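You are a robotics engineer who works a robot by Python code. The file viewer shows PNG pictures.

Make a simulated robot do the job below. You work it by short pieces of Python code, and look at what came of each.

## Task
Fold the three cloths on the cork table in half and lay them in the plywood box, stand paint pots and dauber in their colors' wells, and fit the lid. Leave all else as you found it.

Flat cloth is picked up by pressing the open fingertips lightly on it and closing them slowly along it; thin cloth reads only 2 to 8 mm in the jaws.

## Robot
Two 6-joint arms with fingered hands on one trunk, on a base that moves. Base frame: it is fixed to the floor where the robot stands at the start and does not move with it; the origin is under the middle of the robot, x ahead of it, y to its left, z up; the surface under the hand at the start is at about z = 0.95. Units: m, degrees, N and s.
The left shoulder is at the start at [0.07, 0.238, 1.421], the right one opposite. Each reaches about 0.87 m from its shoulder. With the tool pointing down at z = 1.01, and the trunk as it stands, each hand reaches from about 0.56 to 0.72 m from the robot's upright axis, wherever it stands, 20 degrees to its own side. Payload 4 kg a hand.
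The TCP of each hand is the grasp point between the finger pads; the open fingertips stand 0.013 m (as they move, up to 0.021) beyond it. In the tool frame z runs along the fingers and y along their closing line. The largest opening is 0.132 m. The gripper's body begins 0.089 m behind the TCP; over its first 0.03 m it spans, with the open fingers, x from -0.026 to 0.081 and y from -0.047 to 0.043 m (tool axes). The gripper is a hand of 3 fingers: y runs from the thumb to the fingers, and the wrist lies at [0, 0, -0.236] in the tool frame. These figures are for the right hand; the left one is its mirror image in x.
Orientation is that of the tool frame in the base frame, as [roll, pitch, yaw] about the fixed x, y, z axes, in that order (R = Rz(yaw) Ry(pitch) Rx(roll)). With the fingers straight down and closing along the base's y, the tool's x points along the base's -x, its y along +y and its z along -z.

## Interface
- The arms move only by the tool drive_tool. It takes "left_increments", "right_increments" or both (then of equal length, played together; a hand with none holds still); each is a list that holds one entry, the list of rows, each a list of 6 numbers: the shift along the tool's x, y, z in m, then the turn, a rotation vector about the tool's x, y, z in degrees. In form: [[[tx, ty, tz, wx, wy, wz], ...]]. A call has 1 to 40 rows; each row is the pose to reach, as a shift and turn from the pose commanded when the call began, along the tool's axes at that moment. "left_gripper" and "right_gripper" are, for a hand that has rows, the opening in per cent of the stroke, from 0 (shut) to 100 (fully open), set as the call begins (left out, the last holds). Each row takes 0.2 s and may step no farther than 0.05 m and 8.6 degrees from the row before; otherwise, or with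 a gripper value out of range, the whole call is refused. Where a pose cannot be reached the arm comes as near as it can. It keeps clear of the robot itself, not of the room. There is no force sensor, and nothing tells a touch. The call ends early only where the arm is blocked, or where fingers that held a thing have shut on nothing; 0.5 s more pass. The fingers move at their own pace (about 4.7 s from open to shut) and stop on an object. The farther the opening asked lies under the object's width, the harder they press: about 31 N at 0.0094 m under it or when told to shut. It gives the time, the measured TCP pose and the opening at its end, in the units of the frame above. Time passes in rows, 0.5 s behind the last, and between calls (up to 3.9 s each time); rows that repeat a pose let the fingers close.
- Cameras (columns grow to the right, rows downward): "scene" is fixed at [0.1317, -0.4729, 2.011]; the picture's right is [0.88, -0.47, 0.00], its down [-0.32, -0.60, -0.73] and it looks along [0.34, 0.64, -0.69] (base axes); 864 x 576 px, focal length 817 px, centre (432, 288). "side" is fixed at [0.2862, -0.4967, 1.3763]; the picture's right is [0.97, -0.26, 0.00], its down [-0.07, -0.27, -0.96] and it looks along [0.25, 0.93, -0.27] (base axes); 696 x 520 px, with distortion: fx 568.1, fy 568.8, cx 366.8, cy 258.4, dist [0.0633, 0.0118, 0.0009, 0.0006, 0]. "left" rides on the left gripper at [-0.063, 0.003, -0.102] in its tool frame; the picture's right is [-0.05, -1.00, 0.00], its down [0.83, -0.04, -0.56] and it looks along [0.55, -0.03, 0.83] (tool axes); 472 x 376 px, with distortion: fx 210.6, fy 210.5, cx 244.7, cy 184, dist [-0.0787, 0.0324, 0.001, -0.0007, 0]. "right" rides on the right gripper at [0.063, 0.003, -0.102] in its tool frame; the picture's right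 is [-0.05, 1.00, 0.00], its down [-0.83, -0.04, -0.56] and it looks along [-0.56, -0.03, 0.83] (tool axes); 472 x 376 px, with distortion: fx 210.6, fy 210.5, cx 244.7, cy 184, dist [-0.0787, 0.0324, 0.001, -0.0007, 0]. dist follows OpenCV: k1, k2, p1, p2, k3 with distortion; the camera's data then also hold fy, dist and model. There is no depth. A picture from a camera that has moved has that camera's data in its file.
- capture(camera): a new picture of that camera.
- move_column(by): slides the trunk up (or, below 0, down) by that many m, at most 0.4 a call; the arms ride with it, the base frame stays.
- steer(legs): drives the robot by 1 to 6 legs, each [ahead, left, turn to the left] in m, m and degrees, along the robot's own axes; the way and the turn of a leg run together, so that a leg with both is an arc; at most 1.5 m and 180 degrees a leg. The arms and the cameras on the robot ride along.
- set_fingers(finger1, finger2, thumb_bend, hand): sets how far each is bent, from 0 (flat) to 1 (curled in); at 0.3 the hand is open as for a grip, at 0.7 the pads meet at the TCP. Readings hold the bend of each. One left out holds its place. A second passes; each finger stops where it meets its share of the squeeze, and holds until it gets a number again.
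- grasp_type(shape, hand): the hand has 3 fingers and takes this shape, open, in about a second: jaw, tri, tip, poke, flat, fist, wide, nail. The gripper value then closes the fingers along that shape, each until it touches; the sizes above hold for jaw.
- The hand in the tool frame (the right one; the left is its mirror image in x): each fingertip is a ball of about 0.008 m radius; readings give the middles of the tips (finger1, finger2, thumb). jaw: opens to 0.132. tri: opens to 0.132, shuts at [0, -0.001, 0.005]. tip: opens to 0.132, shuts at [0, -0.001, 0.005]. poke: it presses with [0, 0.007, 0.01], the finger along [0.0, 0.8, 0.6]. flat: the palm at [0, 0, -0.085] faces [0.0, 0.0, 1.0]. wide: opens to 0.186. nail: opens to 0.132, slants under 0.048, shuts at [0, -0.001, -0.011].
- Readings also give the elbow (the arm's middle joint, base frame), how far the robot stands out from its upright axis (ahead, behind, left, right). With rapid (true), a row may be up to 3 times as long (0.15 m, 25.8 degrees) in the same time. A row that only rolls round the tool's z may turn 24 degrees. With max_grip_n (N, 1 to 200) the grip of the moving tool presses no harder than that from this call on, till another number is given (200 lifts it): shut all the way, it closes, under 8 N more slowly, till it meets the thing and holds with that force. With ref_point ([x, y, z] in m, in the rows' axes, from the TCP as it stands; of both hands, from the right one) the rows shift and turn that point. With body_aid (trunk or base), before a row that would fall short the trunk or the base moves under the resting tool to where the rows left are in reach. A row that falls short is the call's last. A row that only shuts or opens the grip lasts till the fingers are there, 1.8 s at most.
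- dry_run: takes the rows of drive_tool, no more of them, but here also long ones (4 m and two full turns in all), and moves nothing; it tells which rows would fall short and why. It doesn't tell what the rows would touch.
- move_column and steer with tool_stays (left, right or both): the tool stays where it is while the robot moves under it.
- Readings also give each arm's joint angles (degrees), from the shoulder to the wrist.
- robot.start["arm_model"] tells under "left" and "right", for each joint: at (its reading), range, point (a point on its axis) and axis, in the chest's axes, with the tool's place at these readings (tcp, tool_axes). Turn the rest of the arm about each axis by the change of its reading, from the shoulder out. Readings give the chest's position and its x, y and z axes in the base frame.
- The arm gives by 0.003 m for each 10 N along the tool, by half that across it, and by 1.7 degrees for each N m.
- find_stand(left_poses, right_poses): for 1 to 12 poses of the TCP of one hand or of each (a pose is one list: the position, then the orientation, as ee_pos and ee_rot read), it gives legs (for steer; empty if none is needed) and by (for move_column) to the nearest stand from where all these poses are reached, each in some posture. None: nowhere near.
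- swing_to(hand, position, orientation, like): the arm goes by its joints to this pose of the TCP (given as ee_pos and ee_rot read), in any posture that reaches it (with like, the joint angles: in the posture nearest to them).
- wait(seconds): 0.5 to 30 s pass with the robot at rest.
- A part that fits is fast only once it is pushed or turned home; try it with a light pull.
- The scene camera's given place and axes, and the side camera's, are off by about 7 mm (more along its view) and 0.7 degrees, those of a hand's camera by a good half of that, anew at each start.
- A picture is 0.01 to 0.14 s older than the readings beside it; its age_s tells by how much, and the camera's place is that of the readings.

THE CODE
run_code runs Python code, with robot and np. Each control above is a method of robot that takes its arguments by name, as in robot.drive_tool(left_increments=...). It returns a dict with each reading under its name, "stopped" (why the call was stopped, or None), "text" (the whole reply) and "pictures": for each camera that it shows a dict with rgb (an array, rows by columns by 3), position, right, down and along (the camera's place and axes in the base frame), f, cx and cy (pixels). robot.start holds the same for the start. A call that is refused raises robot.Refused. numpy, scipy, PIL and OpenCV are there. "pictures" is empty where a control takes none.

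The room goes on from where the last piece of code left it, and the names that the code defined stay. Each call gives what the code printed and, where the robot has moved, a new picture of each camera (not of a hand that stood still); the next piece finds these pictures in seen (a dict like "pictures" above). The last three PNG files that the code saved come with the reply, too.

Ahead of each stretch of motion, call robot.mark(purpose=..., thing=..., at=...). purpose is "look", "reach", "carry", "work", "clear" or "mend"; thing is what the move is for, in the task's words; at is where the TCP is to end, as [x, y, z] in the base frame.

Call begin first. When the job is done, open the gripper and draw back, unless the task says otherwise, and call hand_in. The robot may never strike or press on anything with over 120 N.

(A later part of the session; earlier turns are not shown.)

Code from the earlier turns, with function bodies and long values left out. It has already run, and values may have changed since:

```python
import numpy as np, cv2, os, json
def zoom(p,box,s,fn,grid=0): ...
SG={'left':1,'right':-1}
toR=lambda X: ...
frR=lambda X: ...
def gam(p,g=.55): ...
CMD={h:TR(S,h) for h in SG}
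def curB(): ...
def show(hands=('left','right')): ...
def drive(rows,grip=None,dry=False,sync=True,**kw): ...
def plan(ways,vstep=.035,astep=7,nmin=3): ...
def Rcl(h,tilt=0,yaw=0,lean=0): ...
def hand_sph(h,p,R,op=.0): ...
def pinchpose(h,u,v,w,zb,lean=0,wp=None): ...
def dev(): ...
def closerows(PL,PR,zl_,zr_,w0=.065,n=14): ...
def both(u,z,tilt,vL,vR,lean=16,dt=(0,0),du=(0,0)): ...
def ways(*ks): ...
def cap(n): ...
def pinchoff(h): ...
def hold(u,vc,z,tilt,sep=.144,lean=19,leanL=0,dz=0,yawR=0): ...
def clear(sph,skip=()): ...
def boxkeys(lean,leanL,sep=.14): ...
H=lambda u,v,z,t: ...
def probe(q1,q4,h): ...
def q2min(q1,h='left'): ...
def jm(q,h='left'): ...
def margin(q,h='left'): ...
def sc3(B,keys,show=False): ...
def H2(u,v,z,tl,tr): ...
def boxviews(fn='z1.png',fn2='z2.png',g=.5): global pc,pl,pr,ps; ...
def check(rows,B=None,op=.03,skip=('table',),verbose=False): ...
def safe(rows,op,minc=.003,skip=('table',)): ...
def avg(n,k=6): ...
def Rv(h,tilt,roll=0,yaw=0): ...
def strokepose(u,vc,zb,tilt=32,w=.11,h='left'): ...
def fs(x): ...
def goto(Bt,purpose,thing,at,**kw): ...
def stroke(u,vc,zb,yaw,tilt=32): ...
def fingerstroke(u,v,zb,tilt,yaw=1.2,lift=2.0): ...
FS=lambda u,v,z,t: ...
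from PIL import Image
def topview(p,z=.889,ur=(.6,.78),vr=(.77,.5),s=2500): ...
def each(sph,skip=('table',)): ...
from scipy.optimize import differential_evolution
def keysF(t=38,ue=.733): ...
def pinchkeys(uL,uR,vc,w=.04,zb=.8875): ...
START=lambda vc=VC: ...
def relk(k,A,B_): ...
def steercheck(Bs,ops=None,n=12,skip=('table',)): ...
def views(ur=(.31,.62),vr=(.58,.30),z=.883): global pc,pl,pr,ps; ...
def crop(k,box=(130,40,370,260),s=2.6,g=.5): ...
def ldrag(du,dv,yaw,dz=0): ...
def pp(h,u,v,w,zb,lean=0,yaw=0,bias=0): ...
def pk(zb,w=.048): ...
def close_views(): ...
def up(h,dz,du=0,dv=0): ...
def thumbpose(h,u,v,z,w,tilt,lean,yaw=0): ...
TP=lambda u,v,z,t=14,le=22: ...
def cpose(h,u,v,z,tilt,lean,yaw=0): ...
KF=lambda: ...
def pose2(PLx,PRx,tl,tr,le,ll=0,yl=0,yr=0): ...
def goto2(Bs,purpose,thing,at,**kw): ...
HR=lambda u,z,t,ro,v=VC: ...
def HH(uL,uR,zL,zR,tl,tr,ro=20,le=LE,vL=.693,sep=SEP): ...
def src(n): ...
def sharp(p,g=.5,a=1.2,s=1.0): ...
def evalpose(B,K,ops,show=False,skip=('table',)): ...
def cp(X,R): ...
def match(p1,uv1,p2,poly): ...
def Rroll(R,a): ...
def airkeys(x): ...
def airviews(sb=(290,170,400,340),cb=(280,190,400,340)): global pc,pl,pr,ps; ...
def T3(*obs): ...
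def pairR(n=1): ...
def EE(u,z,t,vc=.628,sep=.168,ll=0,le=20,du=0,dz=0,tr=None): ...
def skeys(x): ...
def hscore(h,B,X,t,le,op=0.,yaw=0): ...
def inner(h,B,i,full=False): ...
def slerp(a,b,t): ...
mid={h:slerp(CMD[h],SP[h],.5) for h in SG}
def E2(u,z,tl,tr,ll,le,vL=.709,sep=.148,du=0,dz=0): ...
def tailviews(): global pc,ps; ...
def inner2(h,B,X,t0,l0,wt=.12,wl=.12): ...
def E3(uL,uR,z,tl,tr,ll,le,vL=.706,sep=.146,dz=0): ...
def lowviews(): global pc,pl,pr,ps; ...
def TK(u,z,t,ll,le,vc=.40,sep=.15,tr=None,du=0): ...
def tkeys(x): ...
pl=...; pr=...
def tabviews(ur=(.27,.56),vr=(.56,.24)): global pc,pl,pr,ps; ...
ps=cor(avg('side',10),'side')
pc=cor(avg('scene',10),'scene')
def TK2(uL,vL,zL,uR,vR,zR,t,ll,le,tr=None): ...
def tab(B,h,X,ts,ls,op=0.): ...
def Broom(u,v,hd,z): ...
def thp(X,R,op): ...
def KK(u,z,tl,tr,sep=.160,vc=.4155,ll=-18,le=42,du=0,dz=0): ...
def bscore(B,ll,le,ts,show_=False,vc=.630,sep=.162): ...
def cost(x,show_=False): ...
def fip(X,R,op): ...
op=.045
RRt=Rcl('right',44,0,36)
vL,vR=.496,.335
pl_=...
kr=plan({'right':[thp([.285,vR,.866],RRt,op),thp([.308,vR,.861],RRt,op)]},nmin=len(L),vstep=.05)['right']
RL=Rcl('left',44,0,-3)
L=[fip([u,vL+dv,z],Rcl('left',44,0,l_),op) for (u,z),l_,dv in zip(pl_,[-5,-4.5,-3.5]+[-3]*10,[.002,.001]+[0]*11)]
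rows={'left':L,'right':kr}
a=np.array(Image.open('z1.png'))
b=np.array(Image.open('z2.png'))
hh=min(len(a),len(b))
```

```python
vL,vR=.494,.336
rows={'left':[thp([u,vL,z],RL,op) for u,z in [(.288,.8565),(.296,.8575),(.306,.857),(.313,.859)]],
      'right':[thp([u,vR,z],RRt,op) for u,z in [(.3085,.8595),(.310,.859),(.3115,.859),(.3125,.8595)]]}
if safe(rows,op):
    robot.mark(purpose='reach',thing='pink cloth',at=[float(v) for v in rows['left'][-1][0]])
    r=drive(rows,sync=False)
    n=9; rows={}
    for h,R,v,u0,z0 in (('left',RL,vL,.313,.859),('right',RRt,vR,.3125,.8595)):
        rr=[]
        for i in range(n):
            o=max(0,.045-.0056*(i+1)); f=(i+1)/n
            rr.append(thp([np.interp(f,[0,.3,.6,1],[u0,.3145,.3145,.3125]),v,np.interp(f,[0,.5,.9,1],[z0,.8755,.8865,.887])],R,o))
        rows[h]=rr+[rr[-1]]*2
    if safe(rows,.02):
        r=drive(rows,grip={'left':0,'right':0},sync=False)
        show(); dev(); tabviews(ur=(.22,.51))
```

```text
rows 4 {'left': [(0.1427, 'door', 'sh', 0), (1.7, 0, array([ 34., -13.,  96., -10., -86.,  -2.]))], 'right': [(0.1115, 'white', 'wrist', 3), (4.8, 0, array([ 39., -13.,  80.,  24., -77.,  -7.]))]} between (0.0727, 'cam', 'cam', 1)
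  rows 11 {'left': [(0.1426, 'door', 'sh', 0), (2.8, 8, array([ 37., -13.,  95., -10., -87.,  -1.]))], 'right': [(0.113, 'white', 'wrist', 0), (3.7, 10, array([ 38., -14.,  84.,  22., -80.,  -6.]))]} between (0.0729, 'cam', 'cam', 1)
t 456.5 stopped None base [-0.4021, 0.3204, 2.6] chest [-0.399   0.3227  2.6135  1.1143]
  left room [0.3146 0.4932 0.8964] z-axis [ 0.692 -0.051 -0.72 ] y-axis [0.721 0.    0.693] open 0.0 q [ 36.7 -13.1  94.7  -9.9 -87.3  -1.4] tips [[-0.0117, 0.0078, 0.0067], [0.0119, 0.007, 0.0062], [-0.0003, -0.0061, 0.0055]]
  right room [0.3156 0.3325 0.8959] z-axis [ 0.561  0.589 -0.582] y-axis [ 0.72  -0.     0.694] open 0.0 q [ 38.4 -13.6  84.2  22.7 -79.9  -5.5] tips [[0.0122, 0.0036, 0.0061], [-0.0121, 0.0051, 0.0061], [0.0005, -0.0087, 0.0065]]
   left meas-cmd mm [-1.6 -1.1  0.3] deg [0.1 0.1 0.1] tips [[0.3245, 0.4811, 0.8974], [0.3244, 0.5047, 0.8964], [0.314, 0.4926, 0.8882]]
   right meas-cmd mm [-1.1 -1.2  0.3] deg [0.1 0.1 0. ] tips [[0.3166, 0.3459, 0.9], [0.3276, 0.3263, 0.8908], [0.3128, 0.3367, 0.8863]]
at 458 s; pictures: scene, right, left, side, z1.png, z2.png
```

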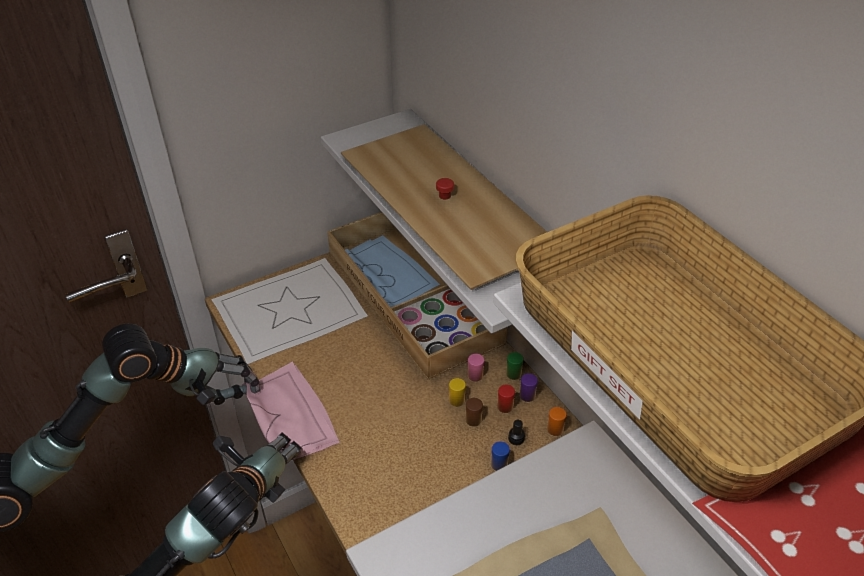

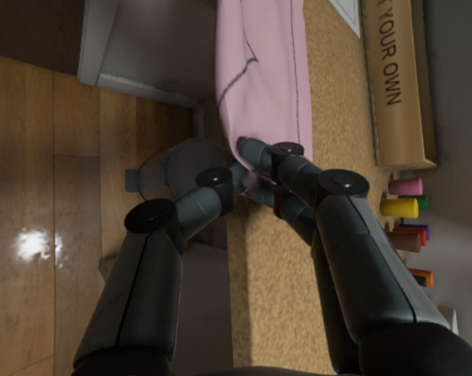

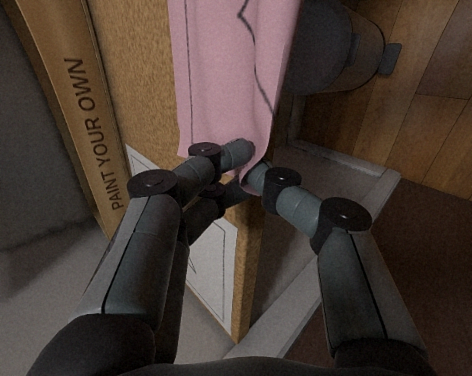

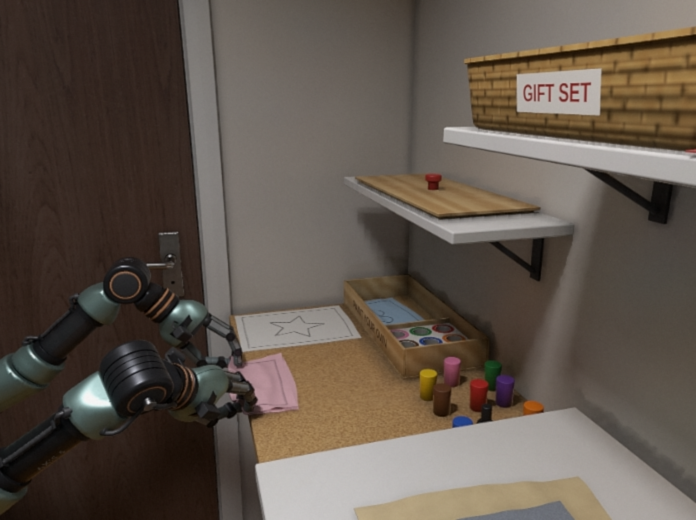

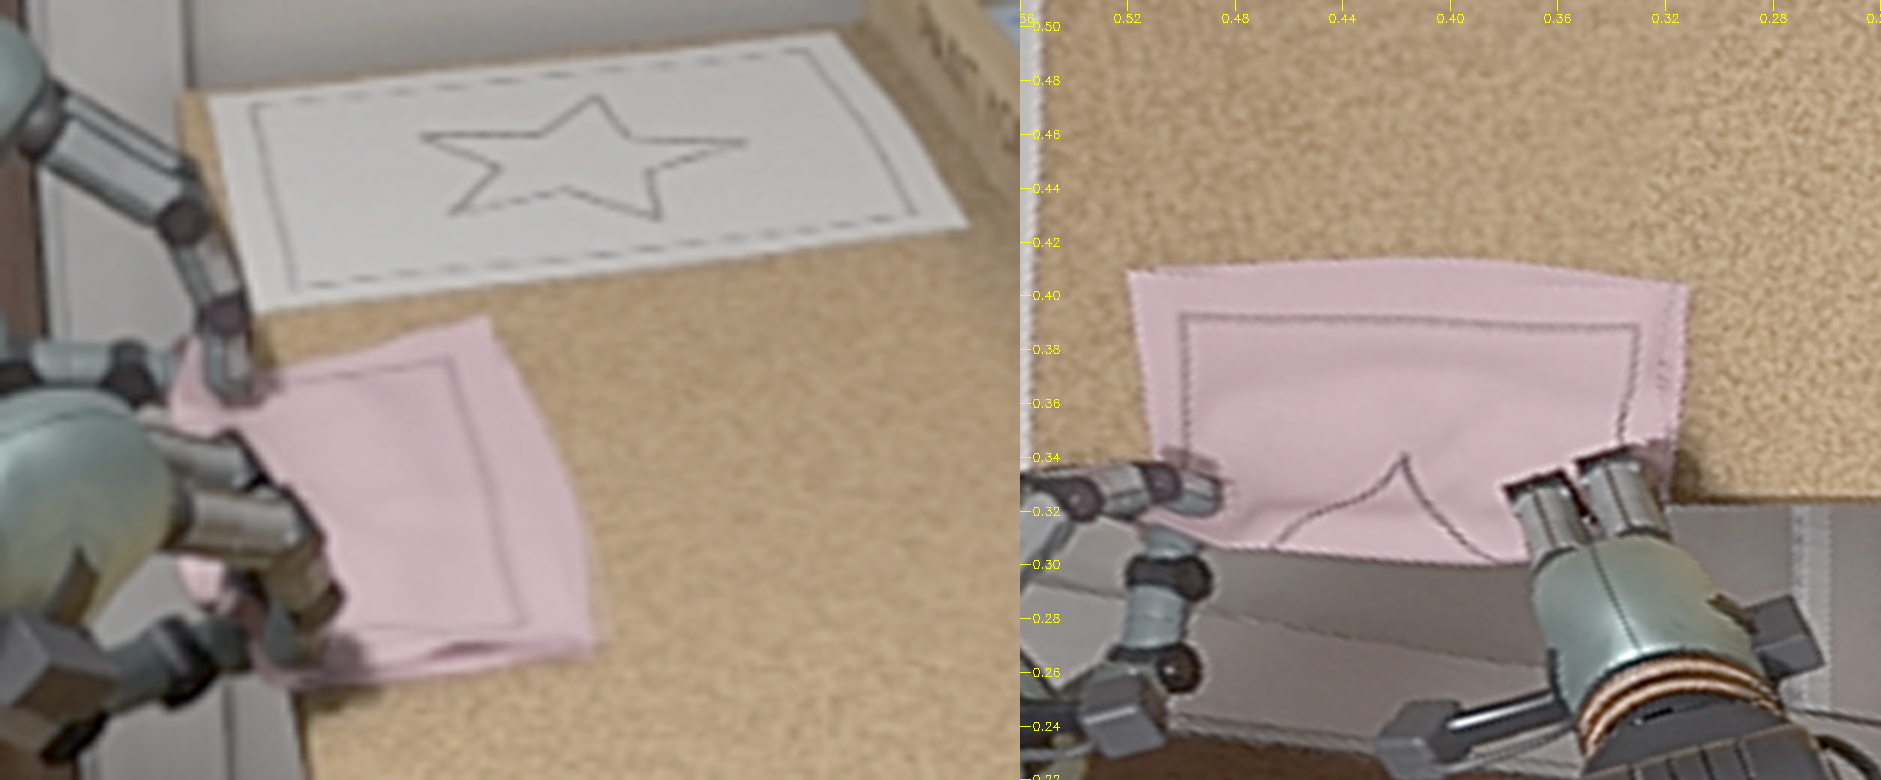

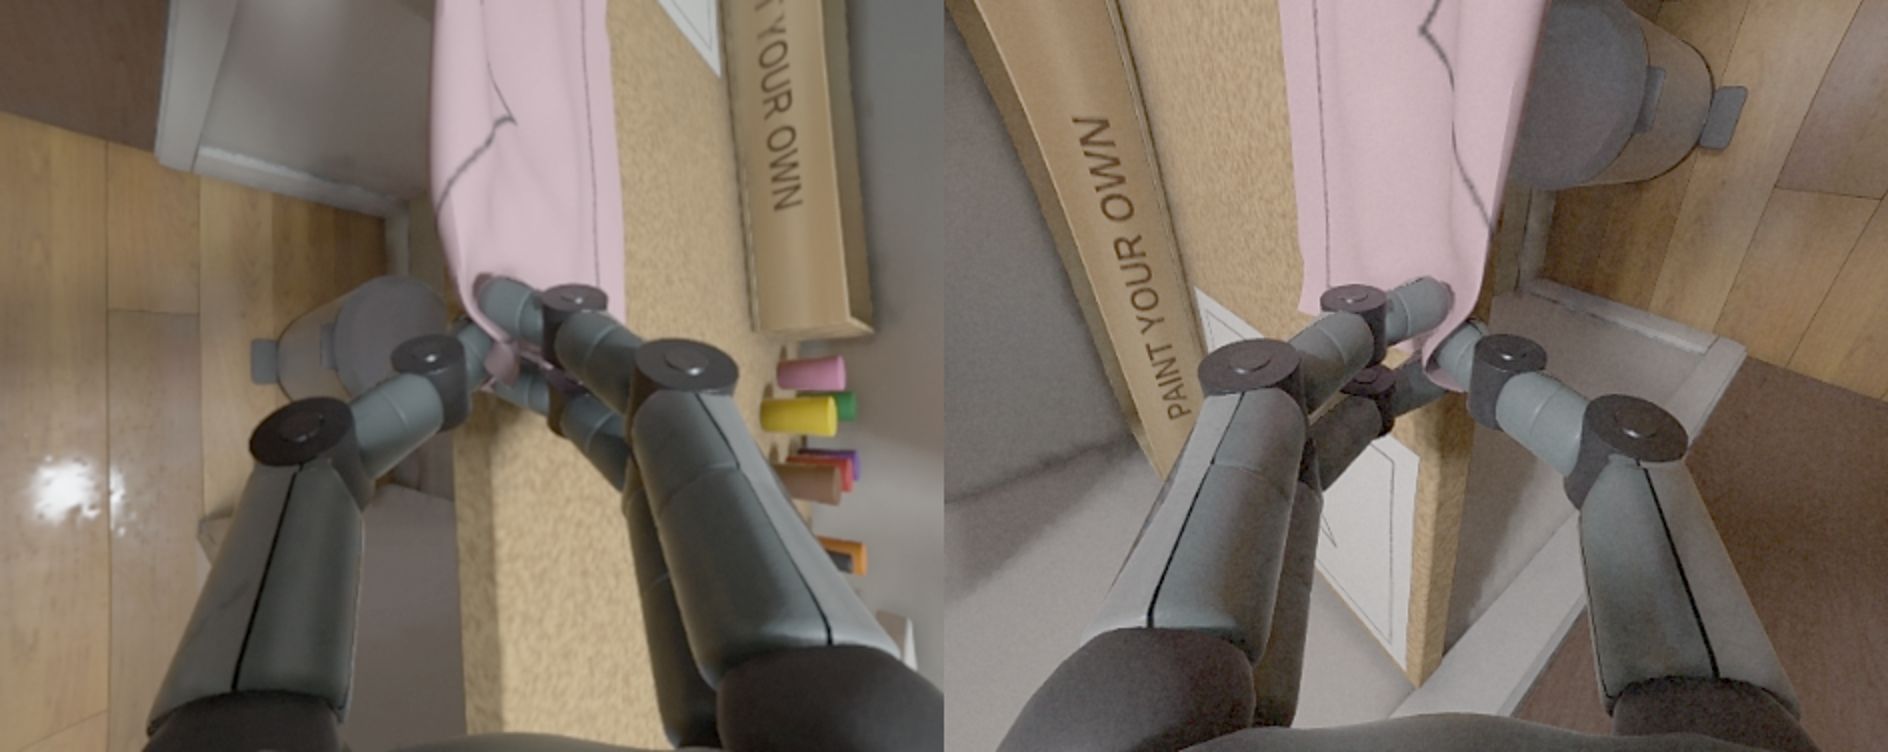

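```python
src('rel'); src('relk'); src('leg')
bk=[(.635,.997),(.69,.953),(.720,.921),(.733,.93)]
def bscore(B,ll,le,ts,show_=False,vc=.631,sep=.157):
    w=99
    for (u,z),(tl,tr) in zip(bk,ts):
        K={'left':cp([u,vc+sep/2,z],Rcl('left',tl,0,ll)),'right':cp([u,vc-sep/2,z],Rcl('right',tr,0,le))}
        w=min(w,evalpose(B,K,{'left':.005 if u<.73 else .025,'right':.005 if u<.73 else .025},show_))
    return w
def cost(x,show_=False):
    B=np.array(x[:4]); ts=[(x[6],x[7]),((x[6]+x[8])/2,(x[7]+x[9])/2),(x[8],x[9]),(x[8]+3,x[9]+3)]
    return -min(bscore(B,x[4],x[5],ts,show_),8)+.05*abs(x[5]-36)+.1*abs(x[4]+3)+.02*(x[8]+x[9])
f=lambda y,s=False:cost(np.r_[y[:3],1.1143,y[3:]],s)
res=differential_evolution(f,[(-.16,-.064),(.30,.434),(2,17),(-3,9),(25,42),(30,60),(30,60),(28,55),(28,55)],maxiter=60,popsize=8,seed=1,tol=1e-4,polish=False)
print(res.x.round(3),res.fun); f(res.x,True)
```

```text
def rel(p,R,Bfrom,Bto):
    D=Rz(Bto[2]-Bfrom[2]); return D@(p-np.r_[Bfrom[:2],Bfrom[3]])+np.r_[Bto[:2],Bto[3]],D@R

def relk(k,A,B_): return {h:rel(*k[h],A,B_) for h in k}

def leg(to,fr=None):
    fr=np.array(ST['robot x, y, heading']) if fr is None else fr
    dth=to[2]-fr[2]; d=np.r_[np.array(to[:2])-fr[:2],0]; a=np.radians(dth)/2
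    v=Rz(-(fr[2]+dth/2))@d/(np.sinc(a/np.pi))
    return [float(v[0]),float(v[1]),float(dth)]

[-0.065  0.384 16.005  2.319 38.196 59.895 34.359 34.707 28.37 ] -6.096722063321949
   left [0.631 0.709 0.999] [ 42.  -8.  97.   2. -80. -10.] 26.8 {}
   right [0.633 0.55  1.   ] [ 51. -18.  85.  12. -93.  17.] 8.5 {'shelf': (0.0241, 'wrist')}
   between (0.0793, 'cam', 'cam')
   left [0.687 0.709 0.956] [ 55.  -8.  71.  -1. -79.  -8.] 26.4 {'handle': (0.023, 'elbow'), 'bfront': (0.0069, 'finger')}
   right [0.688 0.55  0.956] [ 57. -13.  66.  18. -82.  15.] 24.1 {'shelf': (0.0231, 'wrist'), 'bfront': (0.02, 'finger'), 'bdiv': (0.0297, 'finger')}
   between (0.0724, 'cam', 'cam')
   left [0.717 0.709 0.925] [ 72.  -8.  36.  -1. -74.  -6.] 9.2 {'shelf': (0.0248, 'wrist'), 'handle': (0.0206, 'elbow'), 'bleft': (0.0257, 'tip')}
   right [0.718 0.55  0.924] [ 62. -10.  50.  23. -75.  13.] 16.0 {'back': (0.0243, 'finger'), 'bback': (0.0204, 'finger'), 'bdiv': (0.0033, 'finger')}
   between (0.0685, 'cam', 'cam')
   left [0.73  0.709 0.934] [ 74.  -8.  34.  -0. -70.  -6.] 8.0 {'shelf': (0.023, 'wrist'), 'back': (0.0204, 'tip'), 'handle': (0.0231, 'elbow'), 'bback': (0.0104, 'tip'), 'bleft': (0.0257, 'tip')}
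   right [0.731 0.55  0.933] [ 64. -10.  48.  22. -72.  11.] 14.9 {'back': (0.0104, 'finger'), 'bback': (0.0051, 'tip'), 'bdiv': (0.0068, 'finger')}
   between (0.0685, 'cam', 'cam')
at 458 s; pictures: none, as the robot has not moved
```

```python
BX=np.array([-.066,.386,15.8,1.1143])
def KB(u,z,tl,tr,vc=.634,sep=.156,ll=2,le=37,du=0,dz=0): return KK(u,z,tl,tr,sep=sep,vc=vc,ll=ll,le=le,du=du,dz=dz)
K1=KB(.635,1.003,52,37)
print(evalpose(BX,K1,{'left':0,'right':0},True))
kc=relk(K1,BX,curB()); print({h:toR(kc[h][0]).round(3) for h in SG})
mid={h:(CMD[h][0]*.65+kc[h][0]*.35+frR(np.array([.012,0,.01])),slerp(CMD[h][1],kc[h][1],.3)) for h in SG}
rows=plan(ways(mid,kc),vstep=.012,astep=3)
print([round(float(np.linalg.norm((a[0]+a[1][:,2]*.0046)-(b[0]+b[1][:,2]*.0046))),4) for a,b in zip(rows['left'],rows['right'])])
if safe(rows,0):
    robot.mark(purpose='carry',thing='pink cloth',at=[float(v) for v in rows['left'][-1][0]])
    r=drive(rows,sync=False)
    show(); dev(); airviews((170,290,300,440),(200,330,360,500))
```

```text
left [0.631 0.712 1.006] [ 49.  -8.  91.   1. -89.  -9.] 26.4 {'wall': (0.0276, 'wrist')}
   right [0.633 0.553 1.006] [ 51. -20.  86.   8. -92.  15.] 3.3 {}
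   between (0.0691, 'cam', 'cam')
3.315003686446392
{'left': array([0.352, 0.499, 1.006]), 'right': array([0.317, 0.344, 1.006])}
Traceback (most recent call last):
  File "code240", line 6, in <module>
    mid={h:(CMD[h][0]*.65+kc[h][0]*.35+frR(np.array([.012,0,.01])),slerp(CMD[h][1],kc[h][1],.3)) for h in SG}
                                                                   ~~~~~^^^^^^^^^^^^^^^^^^^^^^^
  File "code189", line 6, in slerp
    def slerp(a,b,t): return (a[0]+(b[0]-a[0])*t,Rot.from_rotvec(Rot.from_matrix(b[1]@a[1].T).as_rotvec()*t).as_matrix()@a[1])
                                                                 ~~~~~~~~~~~~~~~^^^^^^^^^^^^^
ValueError: Expected `matrix` to have shape (3, 3) or (N, 3, 3), got ()
at 458 s; pictures: none, as the robot has not moved
```

```python
K1=KB(.635,1.003,52,35); kc=relk(K1,BX,curB())
mid={h:(lambda s:(s[0]+frR(np.array([.012,0,.01])),s[1]))(slerp(CMD[h],kc[h],.33)) for h in SG}
rows=plan(ways(mid,kc),vstep=.012,astep=3)
print([round(float(np.linalg.norm((a[0]+a[1][:,2]*.0046)-(b[0]+b[1][:,2]*.0046))),4) for a,b in zip(rows['left'],rows['right'])])
if safe(rows,0):
    robot.mark(purpose='carry',thing='pink cloth',at=[float(v) for v in rows['left'][-1][0]])
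    r=drive(rows,sync=False)
    show(); dev(); airviews((170,290,300,440),(200,330,360,500))
```

```text
[0.1575, 0.1574, 0.1571, 0.1567, 0.1564, 0.1561, 0.1558, 0.1556, 0.1555, 0.1556, 0.1558, 0.1559, 0.156]
  rows 13 {'left': [(0.1426, 'door', 'sh', 0), (3.1, 0, array([ 37., -13.,  94.,  -9., -87.,  -1.]))], 'right': [(0.1283, 'white', 'wrist', 0), (2.0, 12, array([ 52., -19.,  84.,  10., -93.,  16.]))]} between (0.0696, 'cam', 'cam', 8)
t 464.8 stopped None base [-0.4021, 0.3204, 2.6] chest [-0.3984  0.3229  2.6135  1.1143]
  left room [0.3506 0.4976 1.0066] z-axis [ 0.774 -0.144 -0.617] y-axis [ 0.601 -0.139  0.787] open 0.0 q [ 49.2  -7.9  91.5   0.6 -89.   -8.6] tips [[-0.0117, 0.0078, 0.0067], [0.0118, 0.0034, 0.0034], [-0.0005, -0.0058, 0.0052]]
  right room [0.3161 0.3432 1.0055] z-axis [ 0.583  0.481 -0.655] y-axis [ 0.797 -0.184  0.575] open 0.0 q [ 52.  -19.3  84.7   9.6 -93.5  16.2] tips [[0.0124, 0.0029, 0.0057], [-0.0121, 0.0035, 0.0059], [-0.0004, -0.0061, 0.0047]]
   left meas-cmd mm [-1.2 -1.1  0.8] deg [-0.   0.1  0.1] tips [[0.3582, 0.484, 1.0084], [0.3577, 0.5082, 1.0074], [0.3511, 0.4971, 0.9988]]
   right meas-cmd mm [-1.  -0.7 -0.5] deg [-0.1 -0.1  0.1] tips [[0.3199, 0.356, 1.0095], [0.3243, 0.335, 0.9977], [0.3141, 0.3462, 0.9987]]
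at 466 s; pictures: scene, right, left, side, z1.png, z2.png, z3.png
```

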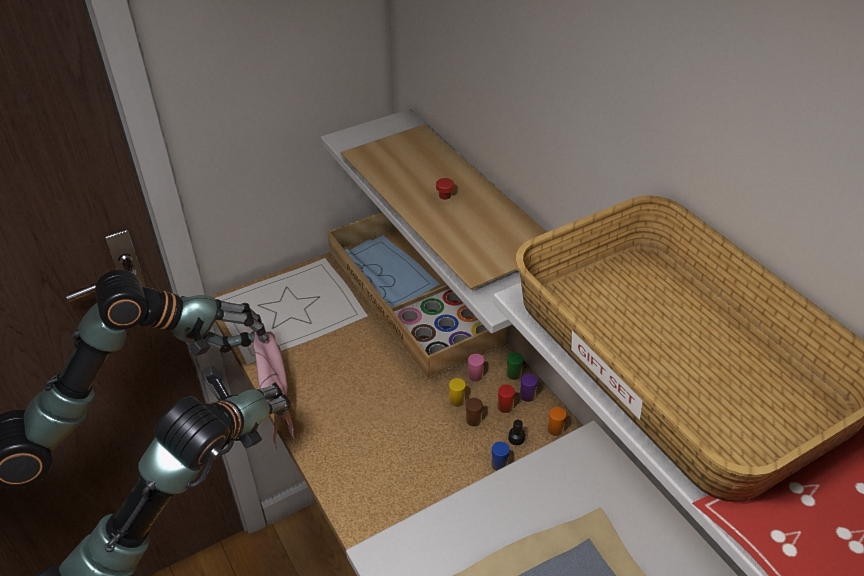

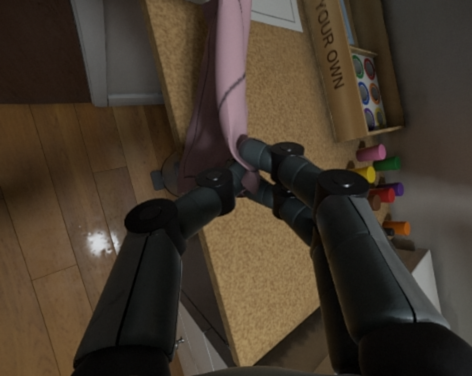

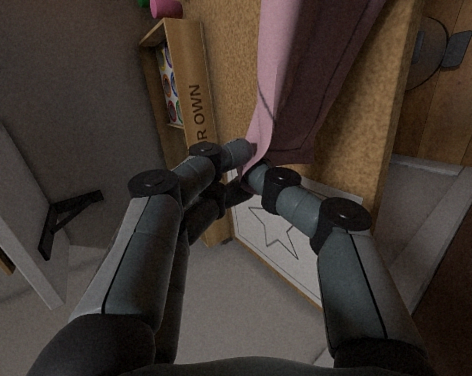

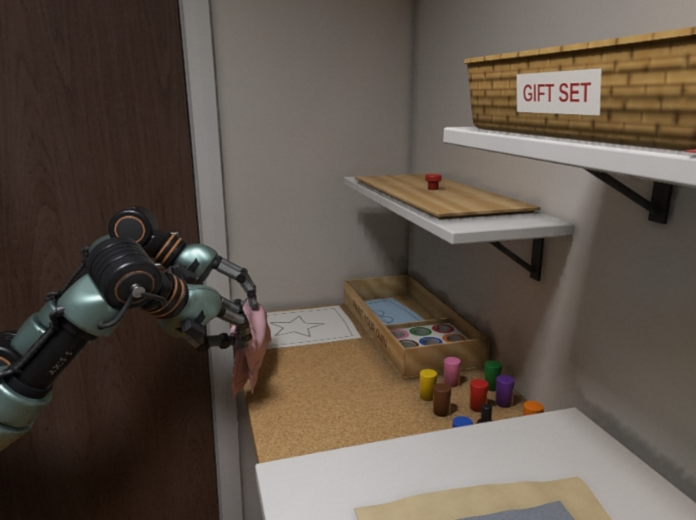

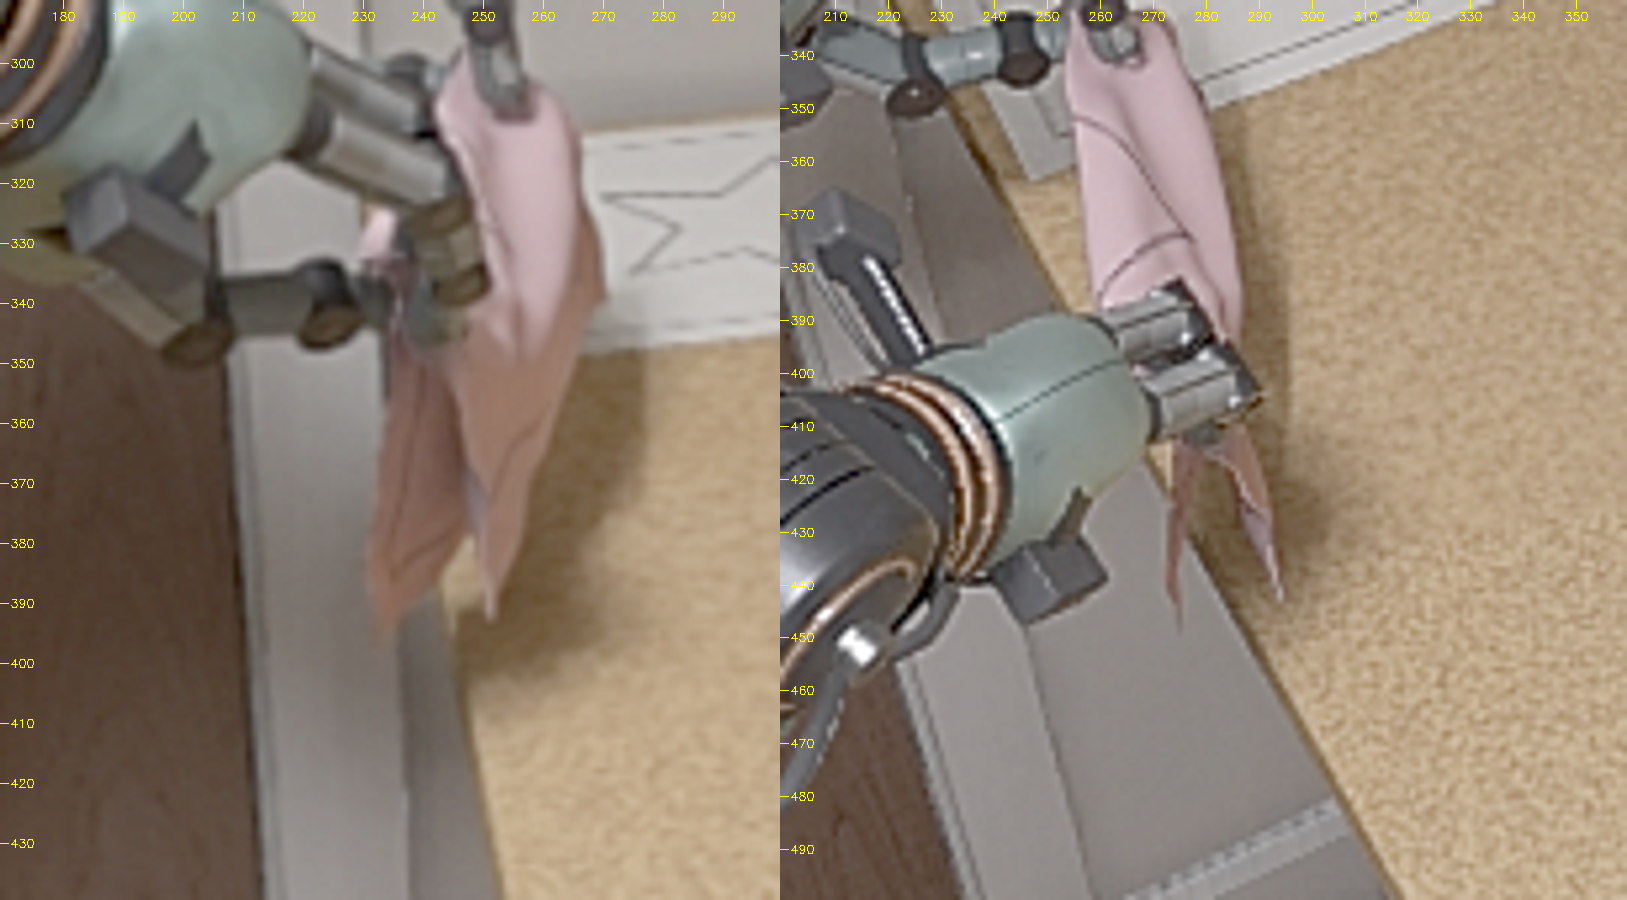

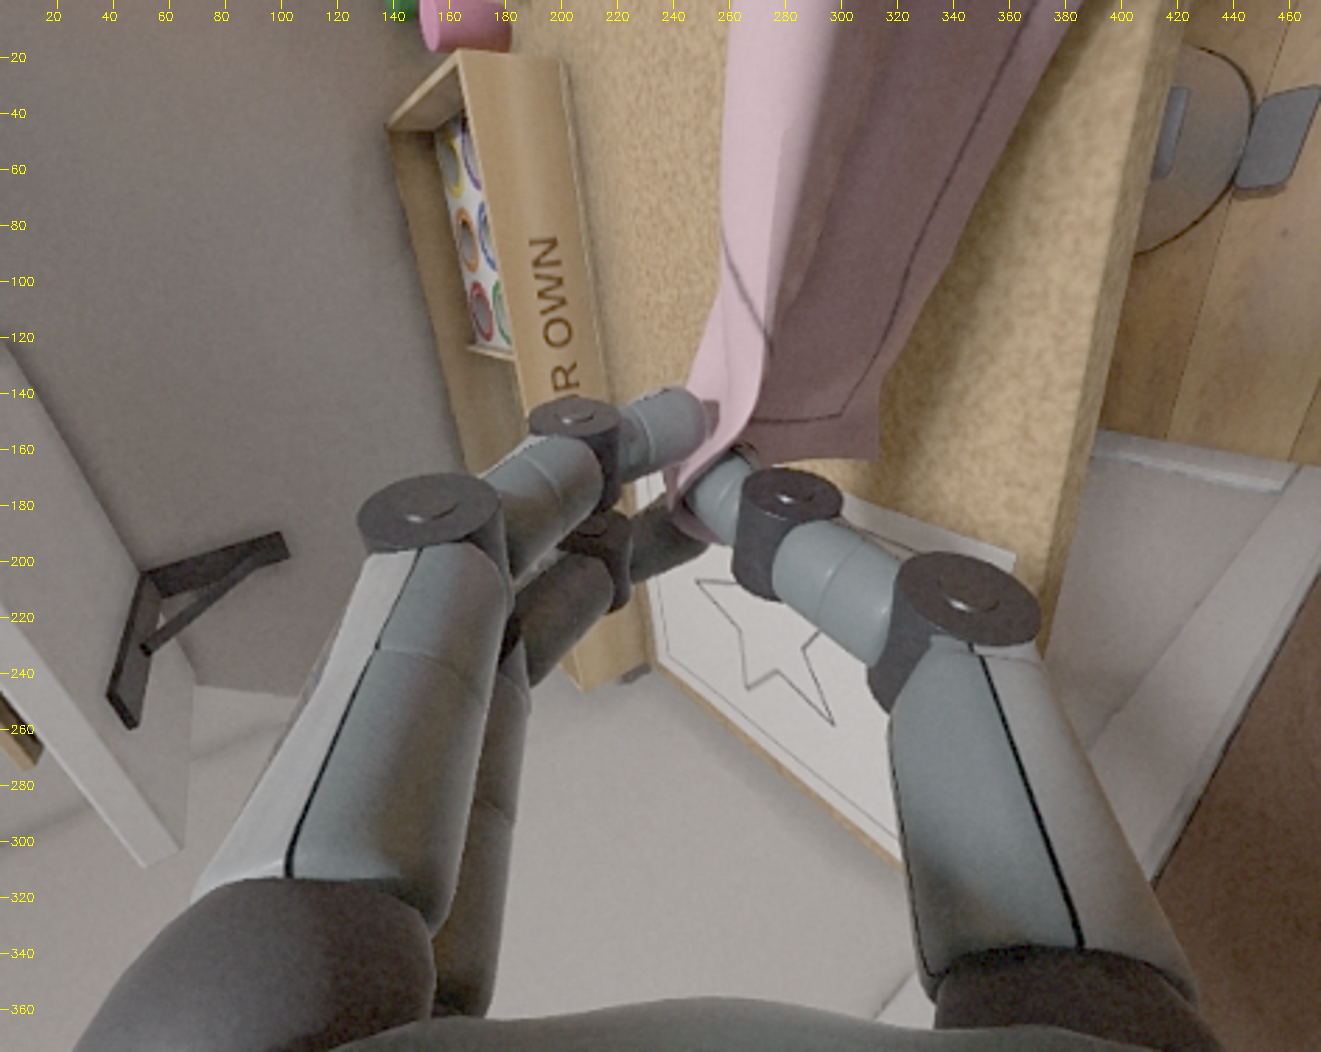

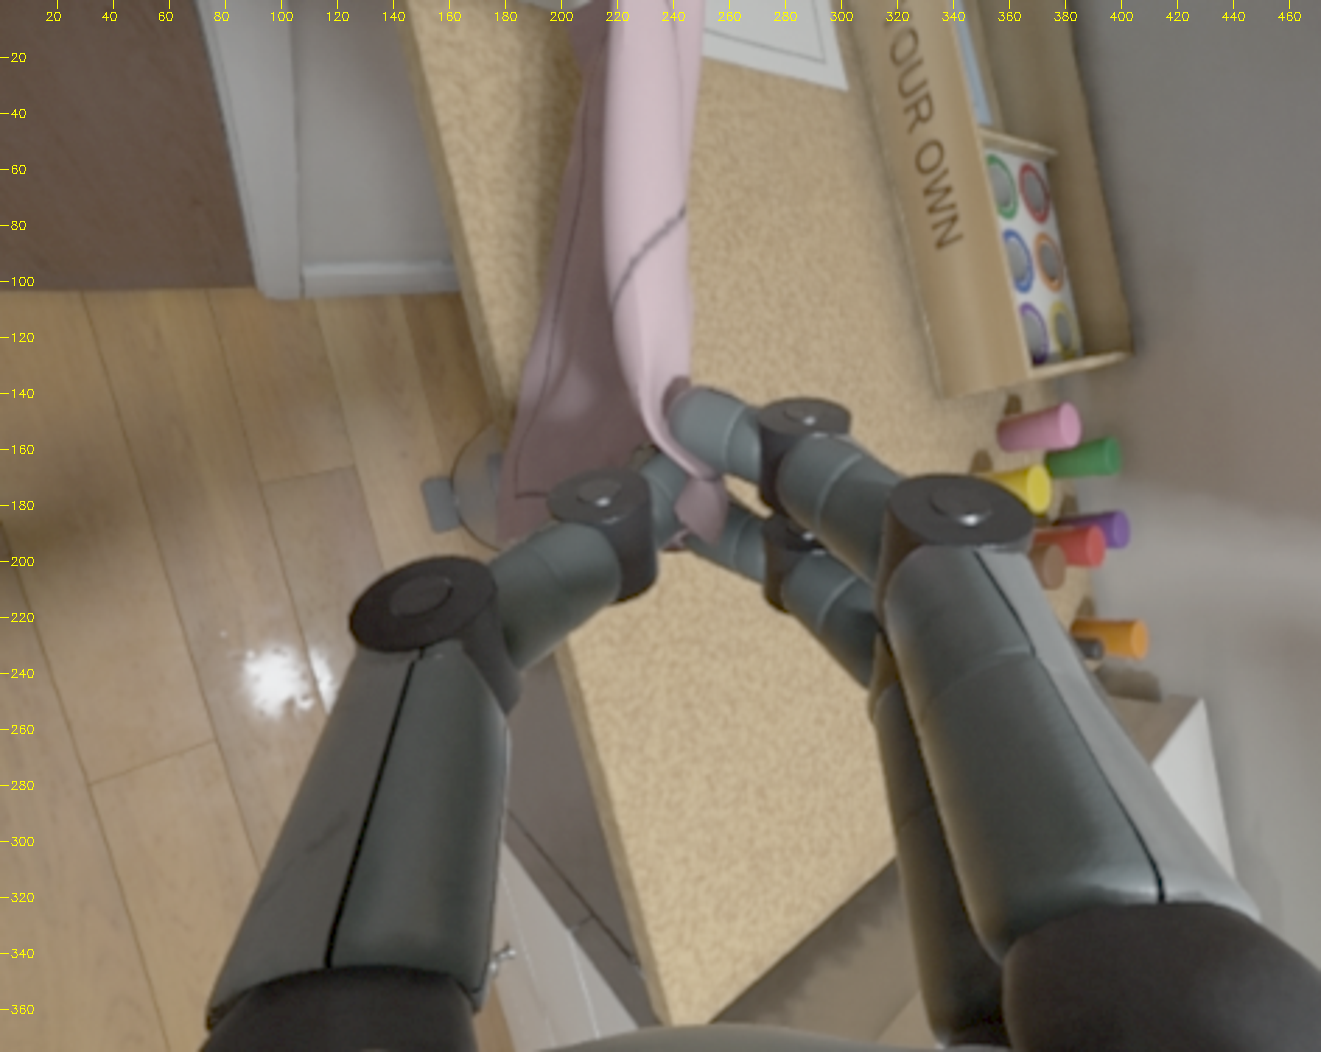

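```python
if steercheck([BX])>.015:
    r=goto(BX,'carry','pink cloth',K1['left'][0])
    show(); print(curB()); lowviews()
```

```text
steer {'left': (0.0289, 'wall', 'wrist', np.float64(1.0)), 'right': (0.0236, 'shelf', 'wrist', np.float64(1.0))}
leg [0.3389591080645784, 0.009203902664947155, 13.186511233676038]
t 468.8 stopped None base [-0.0787, 0.3845, 15.5] chest [-0.0736  0.3854 15.6471  1.1142]
  left room [0.6231 0.7081 1.0055] z-axis [ 0.785  0.032 -0.618] y-axis [0.619 0.001 0.786] open 0.0 q [ 49.1  -7.9  91.4   0.6 -89.   -8.6] tips [[-0.0113, 0.0074, 0.0066], [0.0118, 0.0034, 0.0034], [-0.0005, -0.0058, 0.0052]]
  right room [0.6246 0.5499 1.005 ] z-axis [ 0.458  0.601 -0.656] y-axis [0.819 0.002 0.574] open 0.0 q [ 52.  -19.3  84.6   9.6 -93.5  16.2] tips [[0.0124, 0.0029, 0.0057], [-0.0121, 0.0035, 0.0059], [-0.0004, -0.0061, 0.0047]]
[-0.0736  0.3854 15.6471  1.1142]
at 470 s; pictures: scene, right, left, side, z1.png, z2.png
```

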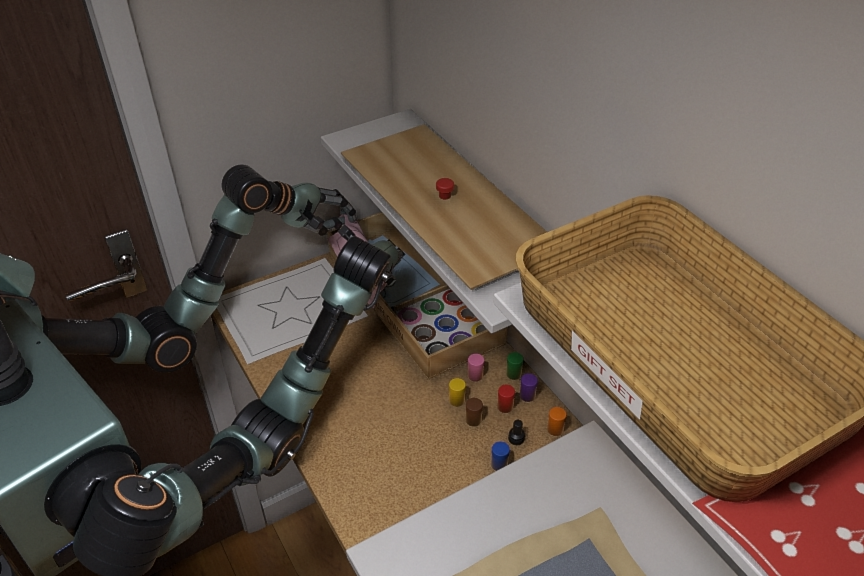

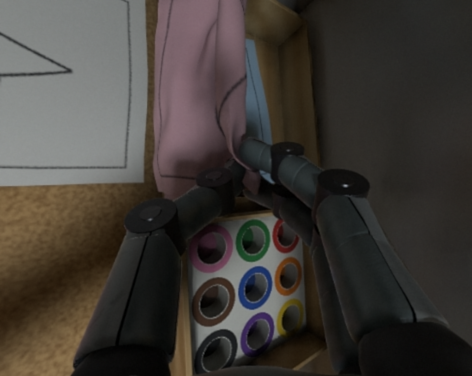

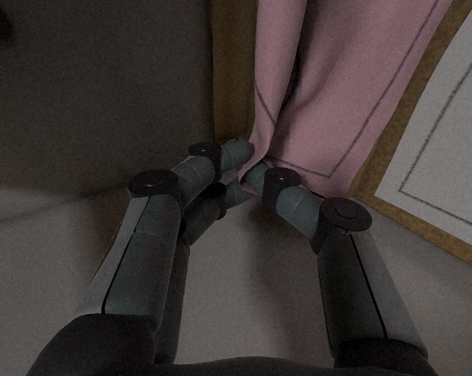

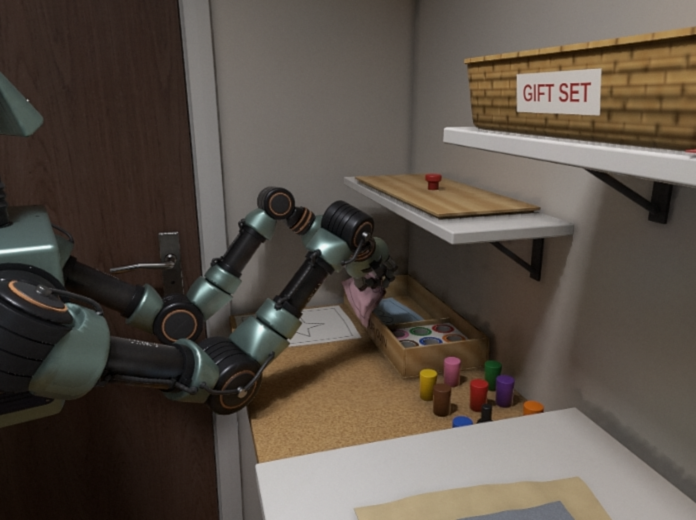

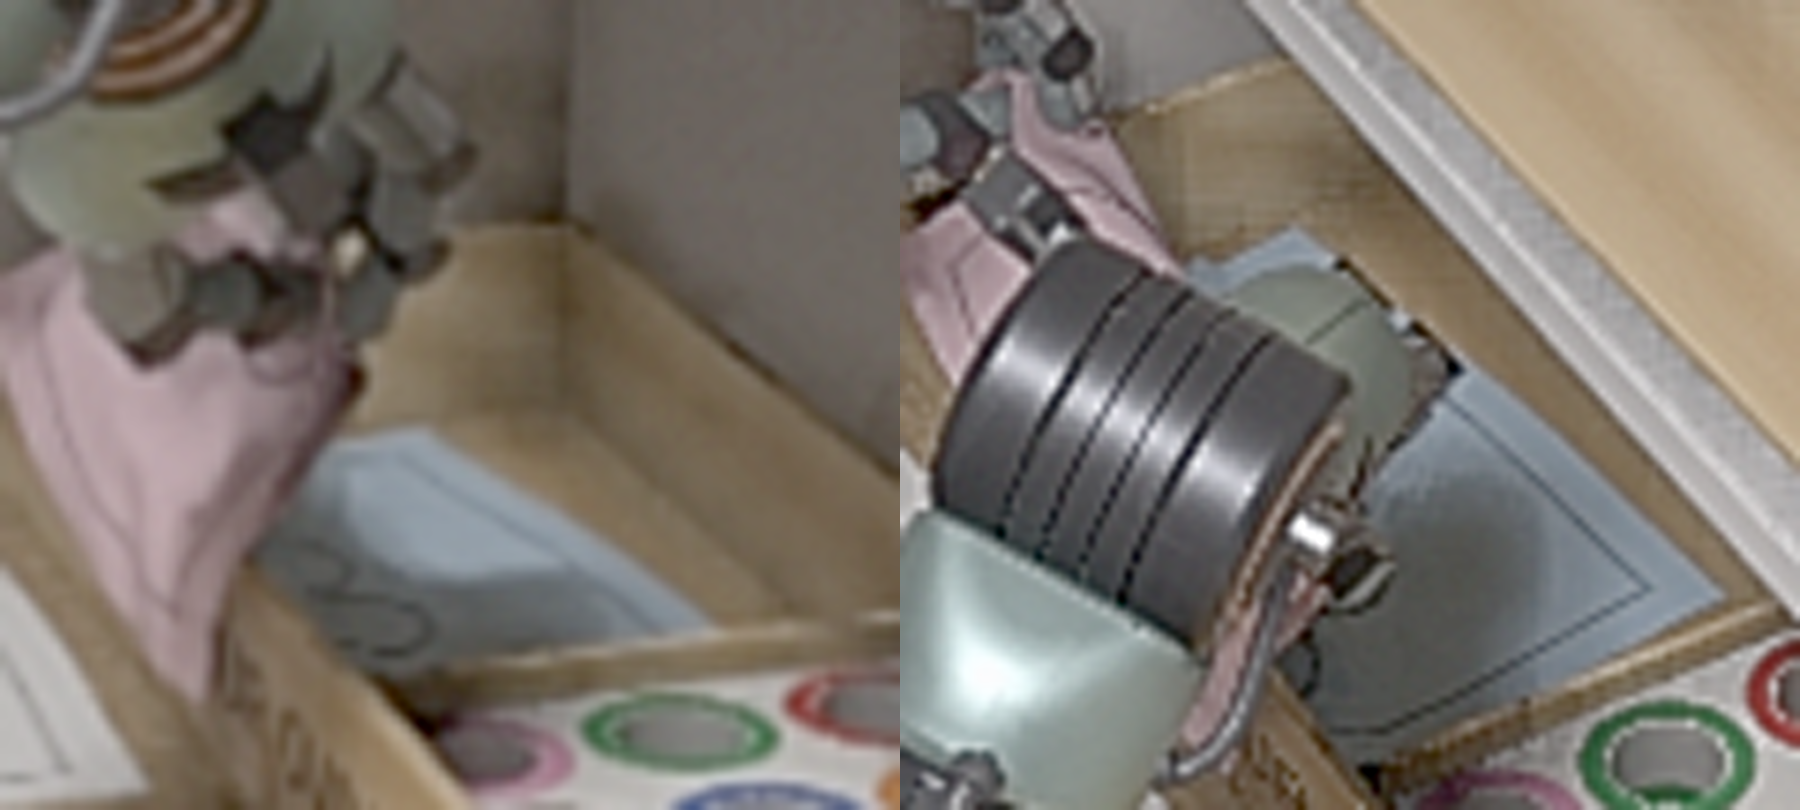

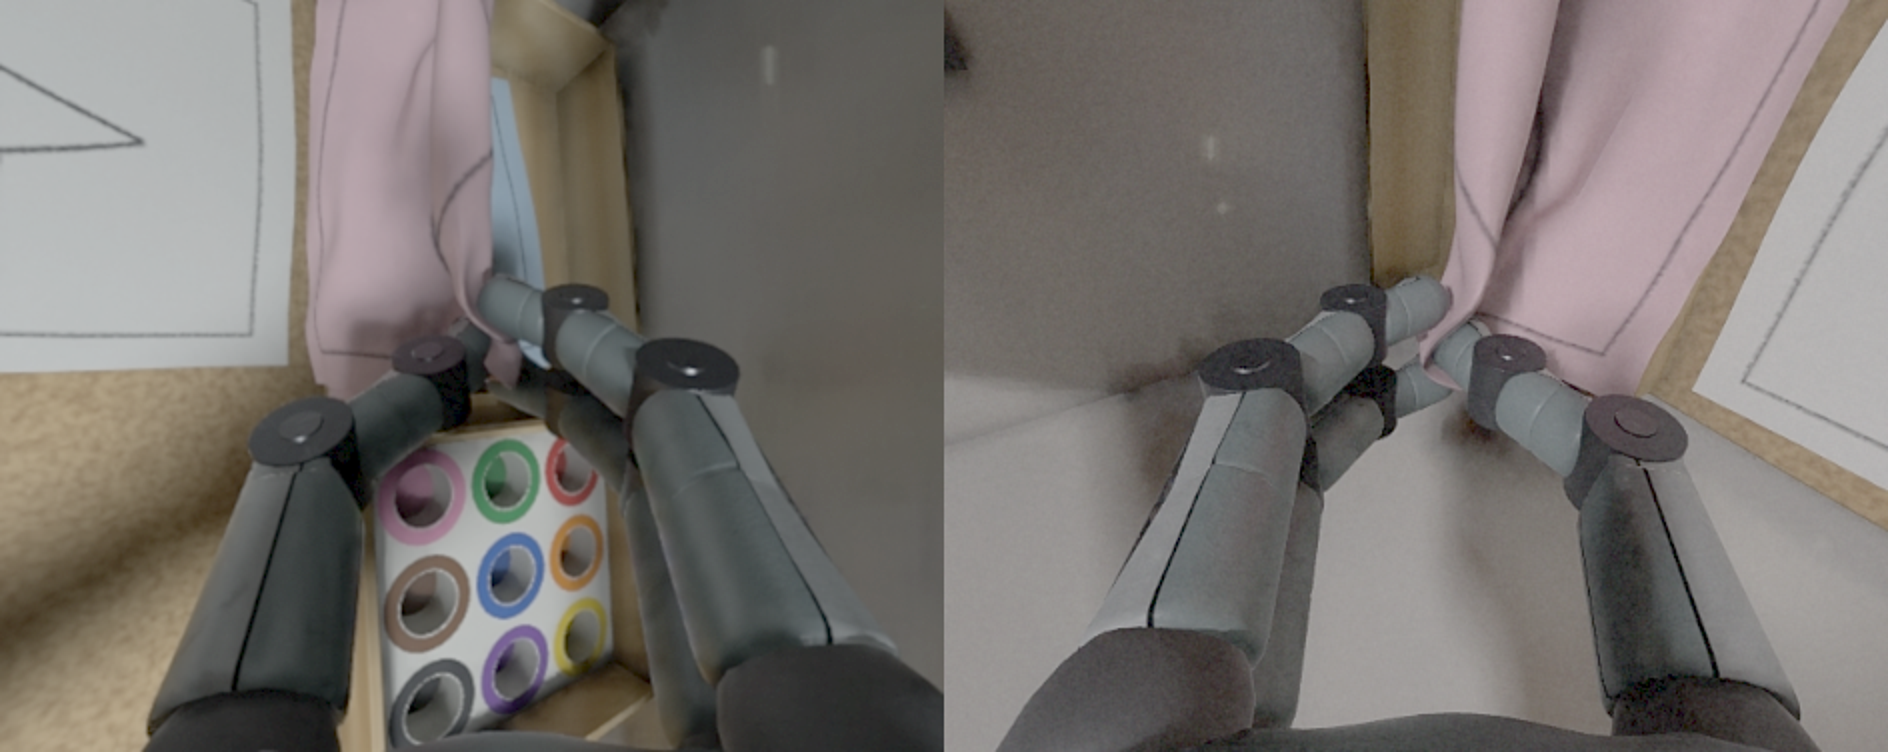

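```python
prW=pr
ks=[KB(.660,.977,46,34),KB(.690,.953,42,32),KB(.710,.933,39,30),KB(.721,.921,37,29)]
rows=plan(ways(*ks),vstep=.009,astep=3)
check(rows,op=0,skip=(),verbose=False)
for k in ks[1:]: evalpose(curB(),k,{'left':0,'right':0},True,skip=())
if safe(rows,0,skip=(),minc=.002):
    robot.mark(purpose='carry',thing='pink cloth',at=[float(v) for v in rows['left'][-1][0]])
    r=drive(rows,sync=False)
    show(); dev(); lowviews()
```

```text
rows 18 {'left': [(0.0067, 'handle', 'elbow', 11), (10.9, 0, array([ 49.,  -8.,  91.,   1., -89.,  -9.]))], 'right': [(0.0056, 'bdiv', 'finger', 17), (2.2, 0, array([ 52., -19.,  84.,  10., -93.,  16.]))]} between (0.066, 'cam', 'cam', 16)
   left [0.687 0.712 0.956] [ 61.  -8.  62.  -0. -81.  -7.] 21.8 {'wall': (0.0276, 'wrist'), 'handle': (0.007, 'elbow'), 'bfront': (0.0132, 'finger'), 'bleft': (0.0267, 'tip')}
   right [0.688 0.553 0.956] [ 58. -13.  63.  17. -81.  15.] 22.3 {'shelf': (0.0224, 'wrist'), 'bfront': (0.0206, 'finger')}
   between (0.0667, 'cam', 'cam')
   left [0.707 0.712 0.937] [ 67.  -7.  48.  -0. -76.  -7.] 14.8 {'shelf': (0.0298, 'wrist'), 'wall': (0.0275, 'wrist'), 'handle': (0.0088, 'elbow'), 'bfront': (0.0222, 'finger'), 'bleft': (0.0232, 'tip')}
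   right [0.708 0.553 0.936] [ 62. -11.  52.  20. -76.  13.] 16.9 {'bdiv': (0.0155, 'finger')}
   between (0.0663, 'cam', 'cam')
   left [0.718 0.712 0.925] [ 72.  -7.  36.  -0. -71.  -6.] 8.9 {'wall': (0.0275, 'wrist'), 'handle': (0.0129, 'elbow'), 'bfront': (0.0298, 'finger'), 'bleft': (0.0232, 'tip')}
   right [0.719 0.553 0.924] [ 65. -10.  44.  22. -72.  12.] 13.2 {'back': (0.0253, 'finger'), 'bback': (0.0214, 'finger'), 'bdiv': (0.0056, 'finger')}
   between (0.066, 'cam', 'cam')
  rows 18 {'left': [(0.0067, 'handle', 'elbow', 11), (10.9, 0, array([ 49.,  -8.,  91.,   1., -89.,  -9.]))], 'right': [(0.0056, 'bdiv', 'finger', 17), (2.2, 0, array([ 52., -19.,  84.,  10., -93.,  16.]))]} between (0.066, 'cam', 'cam', 16)
t 479.1 stopped None base [-0.0786, 0.3846, 15.5] chest [-0.0733  0.3852 15.6471  1.1143]
  left room [0.7183 0.7121 0.9253] z-axis [ 0.603  0.036 -0.797] y-axis [0.798 0.001 0.603] open 0.0 q [ 72.1  -7.3  36.3  -0.1 -71.2  -6.3] tips [[-0.0113, 0.0074, 0.0066], [0.0122, 0.0022, 0.0047], [-0.0005, -0.0058, 0.0052]]
  right room [0.7196 0.5533 0.9246] z-axis [ 0.385  0.604 -0.698] y-axis [0.875 0.    0.483] open 0.0 q [ 65.6 -10.4  44.3  21.8 -72.3  11.8] tips [[0.0124, 0.0029, 0.0057], [-0.0121, 0.0035, 0.0059], [-0.0004, -0.0061, 0.0047]]
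   left meas-cmd mm [0.  0.3 0.6] deg [ 0.  -0.1  0.1] tips [[0.7284, 0.7011, 0.9242], [0.7226, 0.7245, 0.9232], [0.7168, 0.7118, 0.9176]]
   right meas-cmd mm [0.4 0.  0.4] deg [0.1 0.1 0.1] tips [[0.7207, 0.5666, 0.9286], [0.7285, 0.5472, 0.9158], [0.7162, 0.5558, 0.9182]]
at 480 s; pictures: scene, right, left, side, z1.png, z2.png
```

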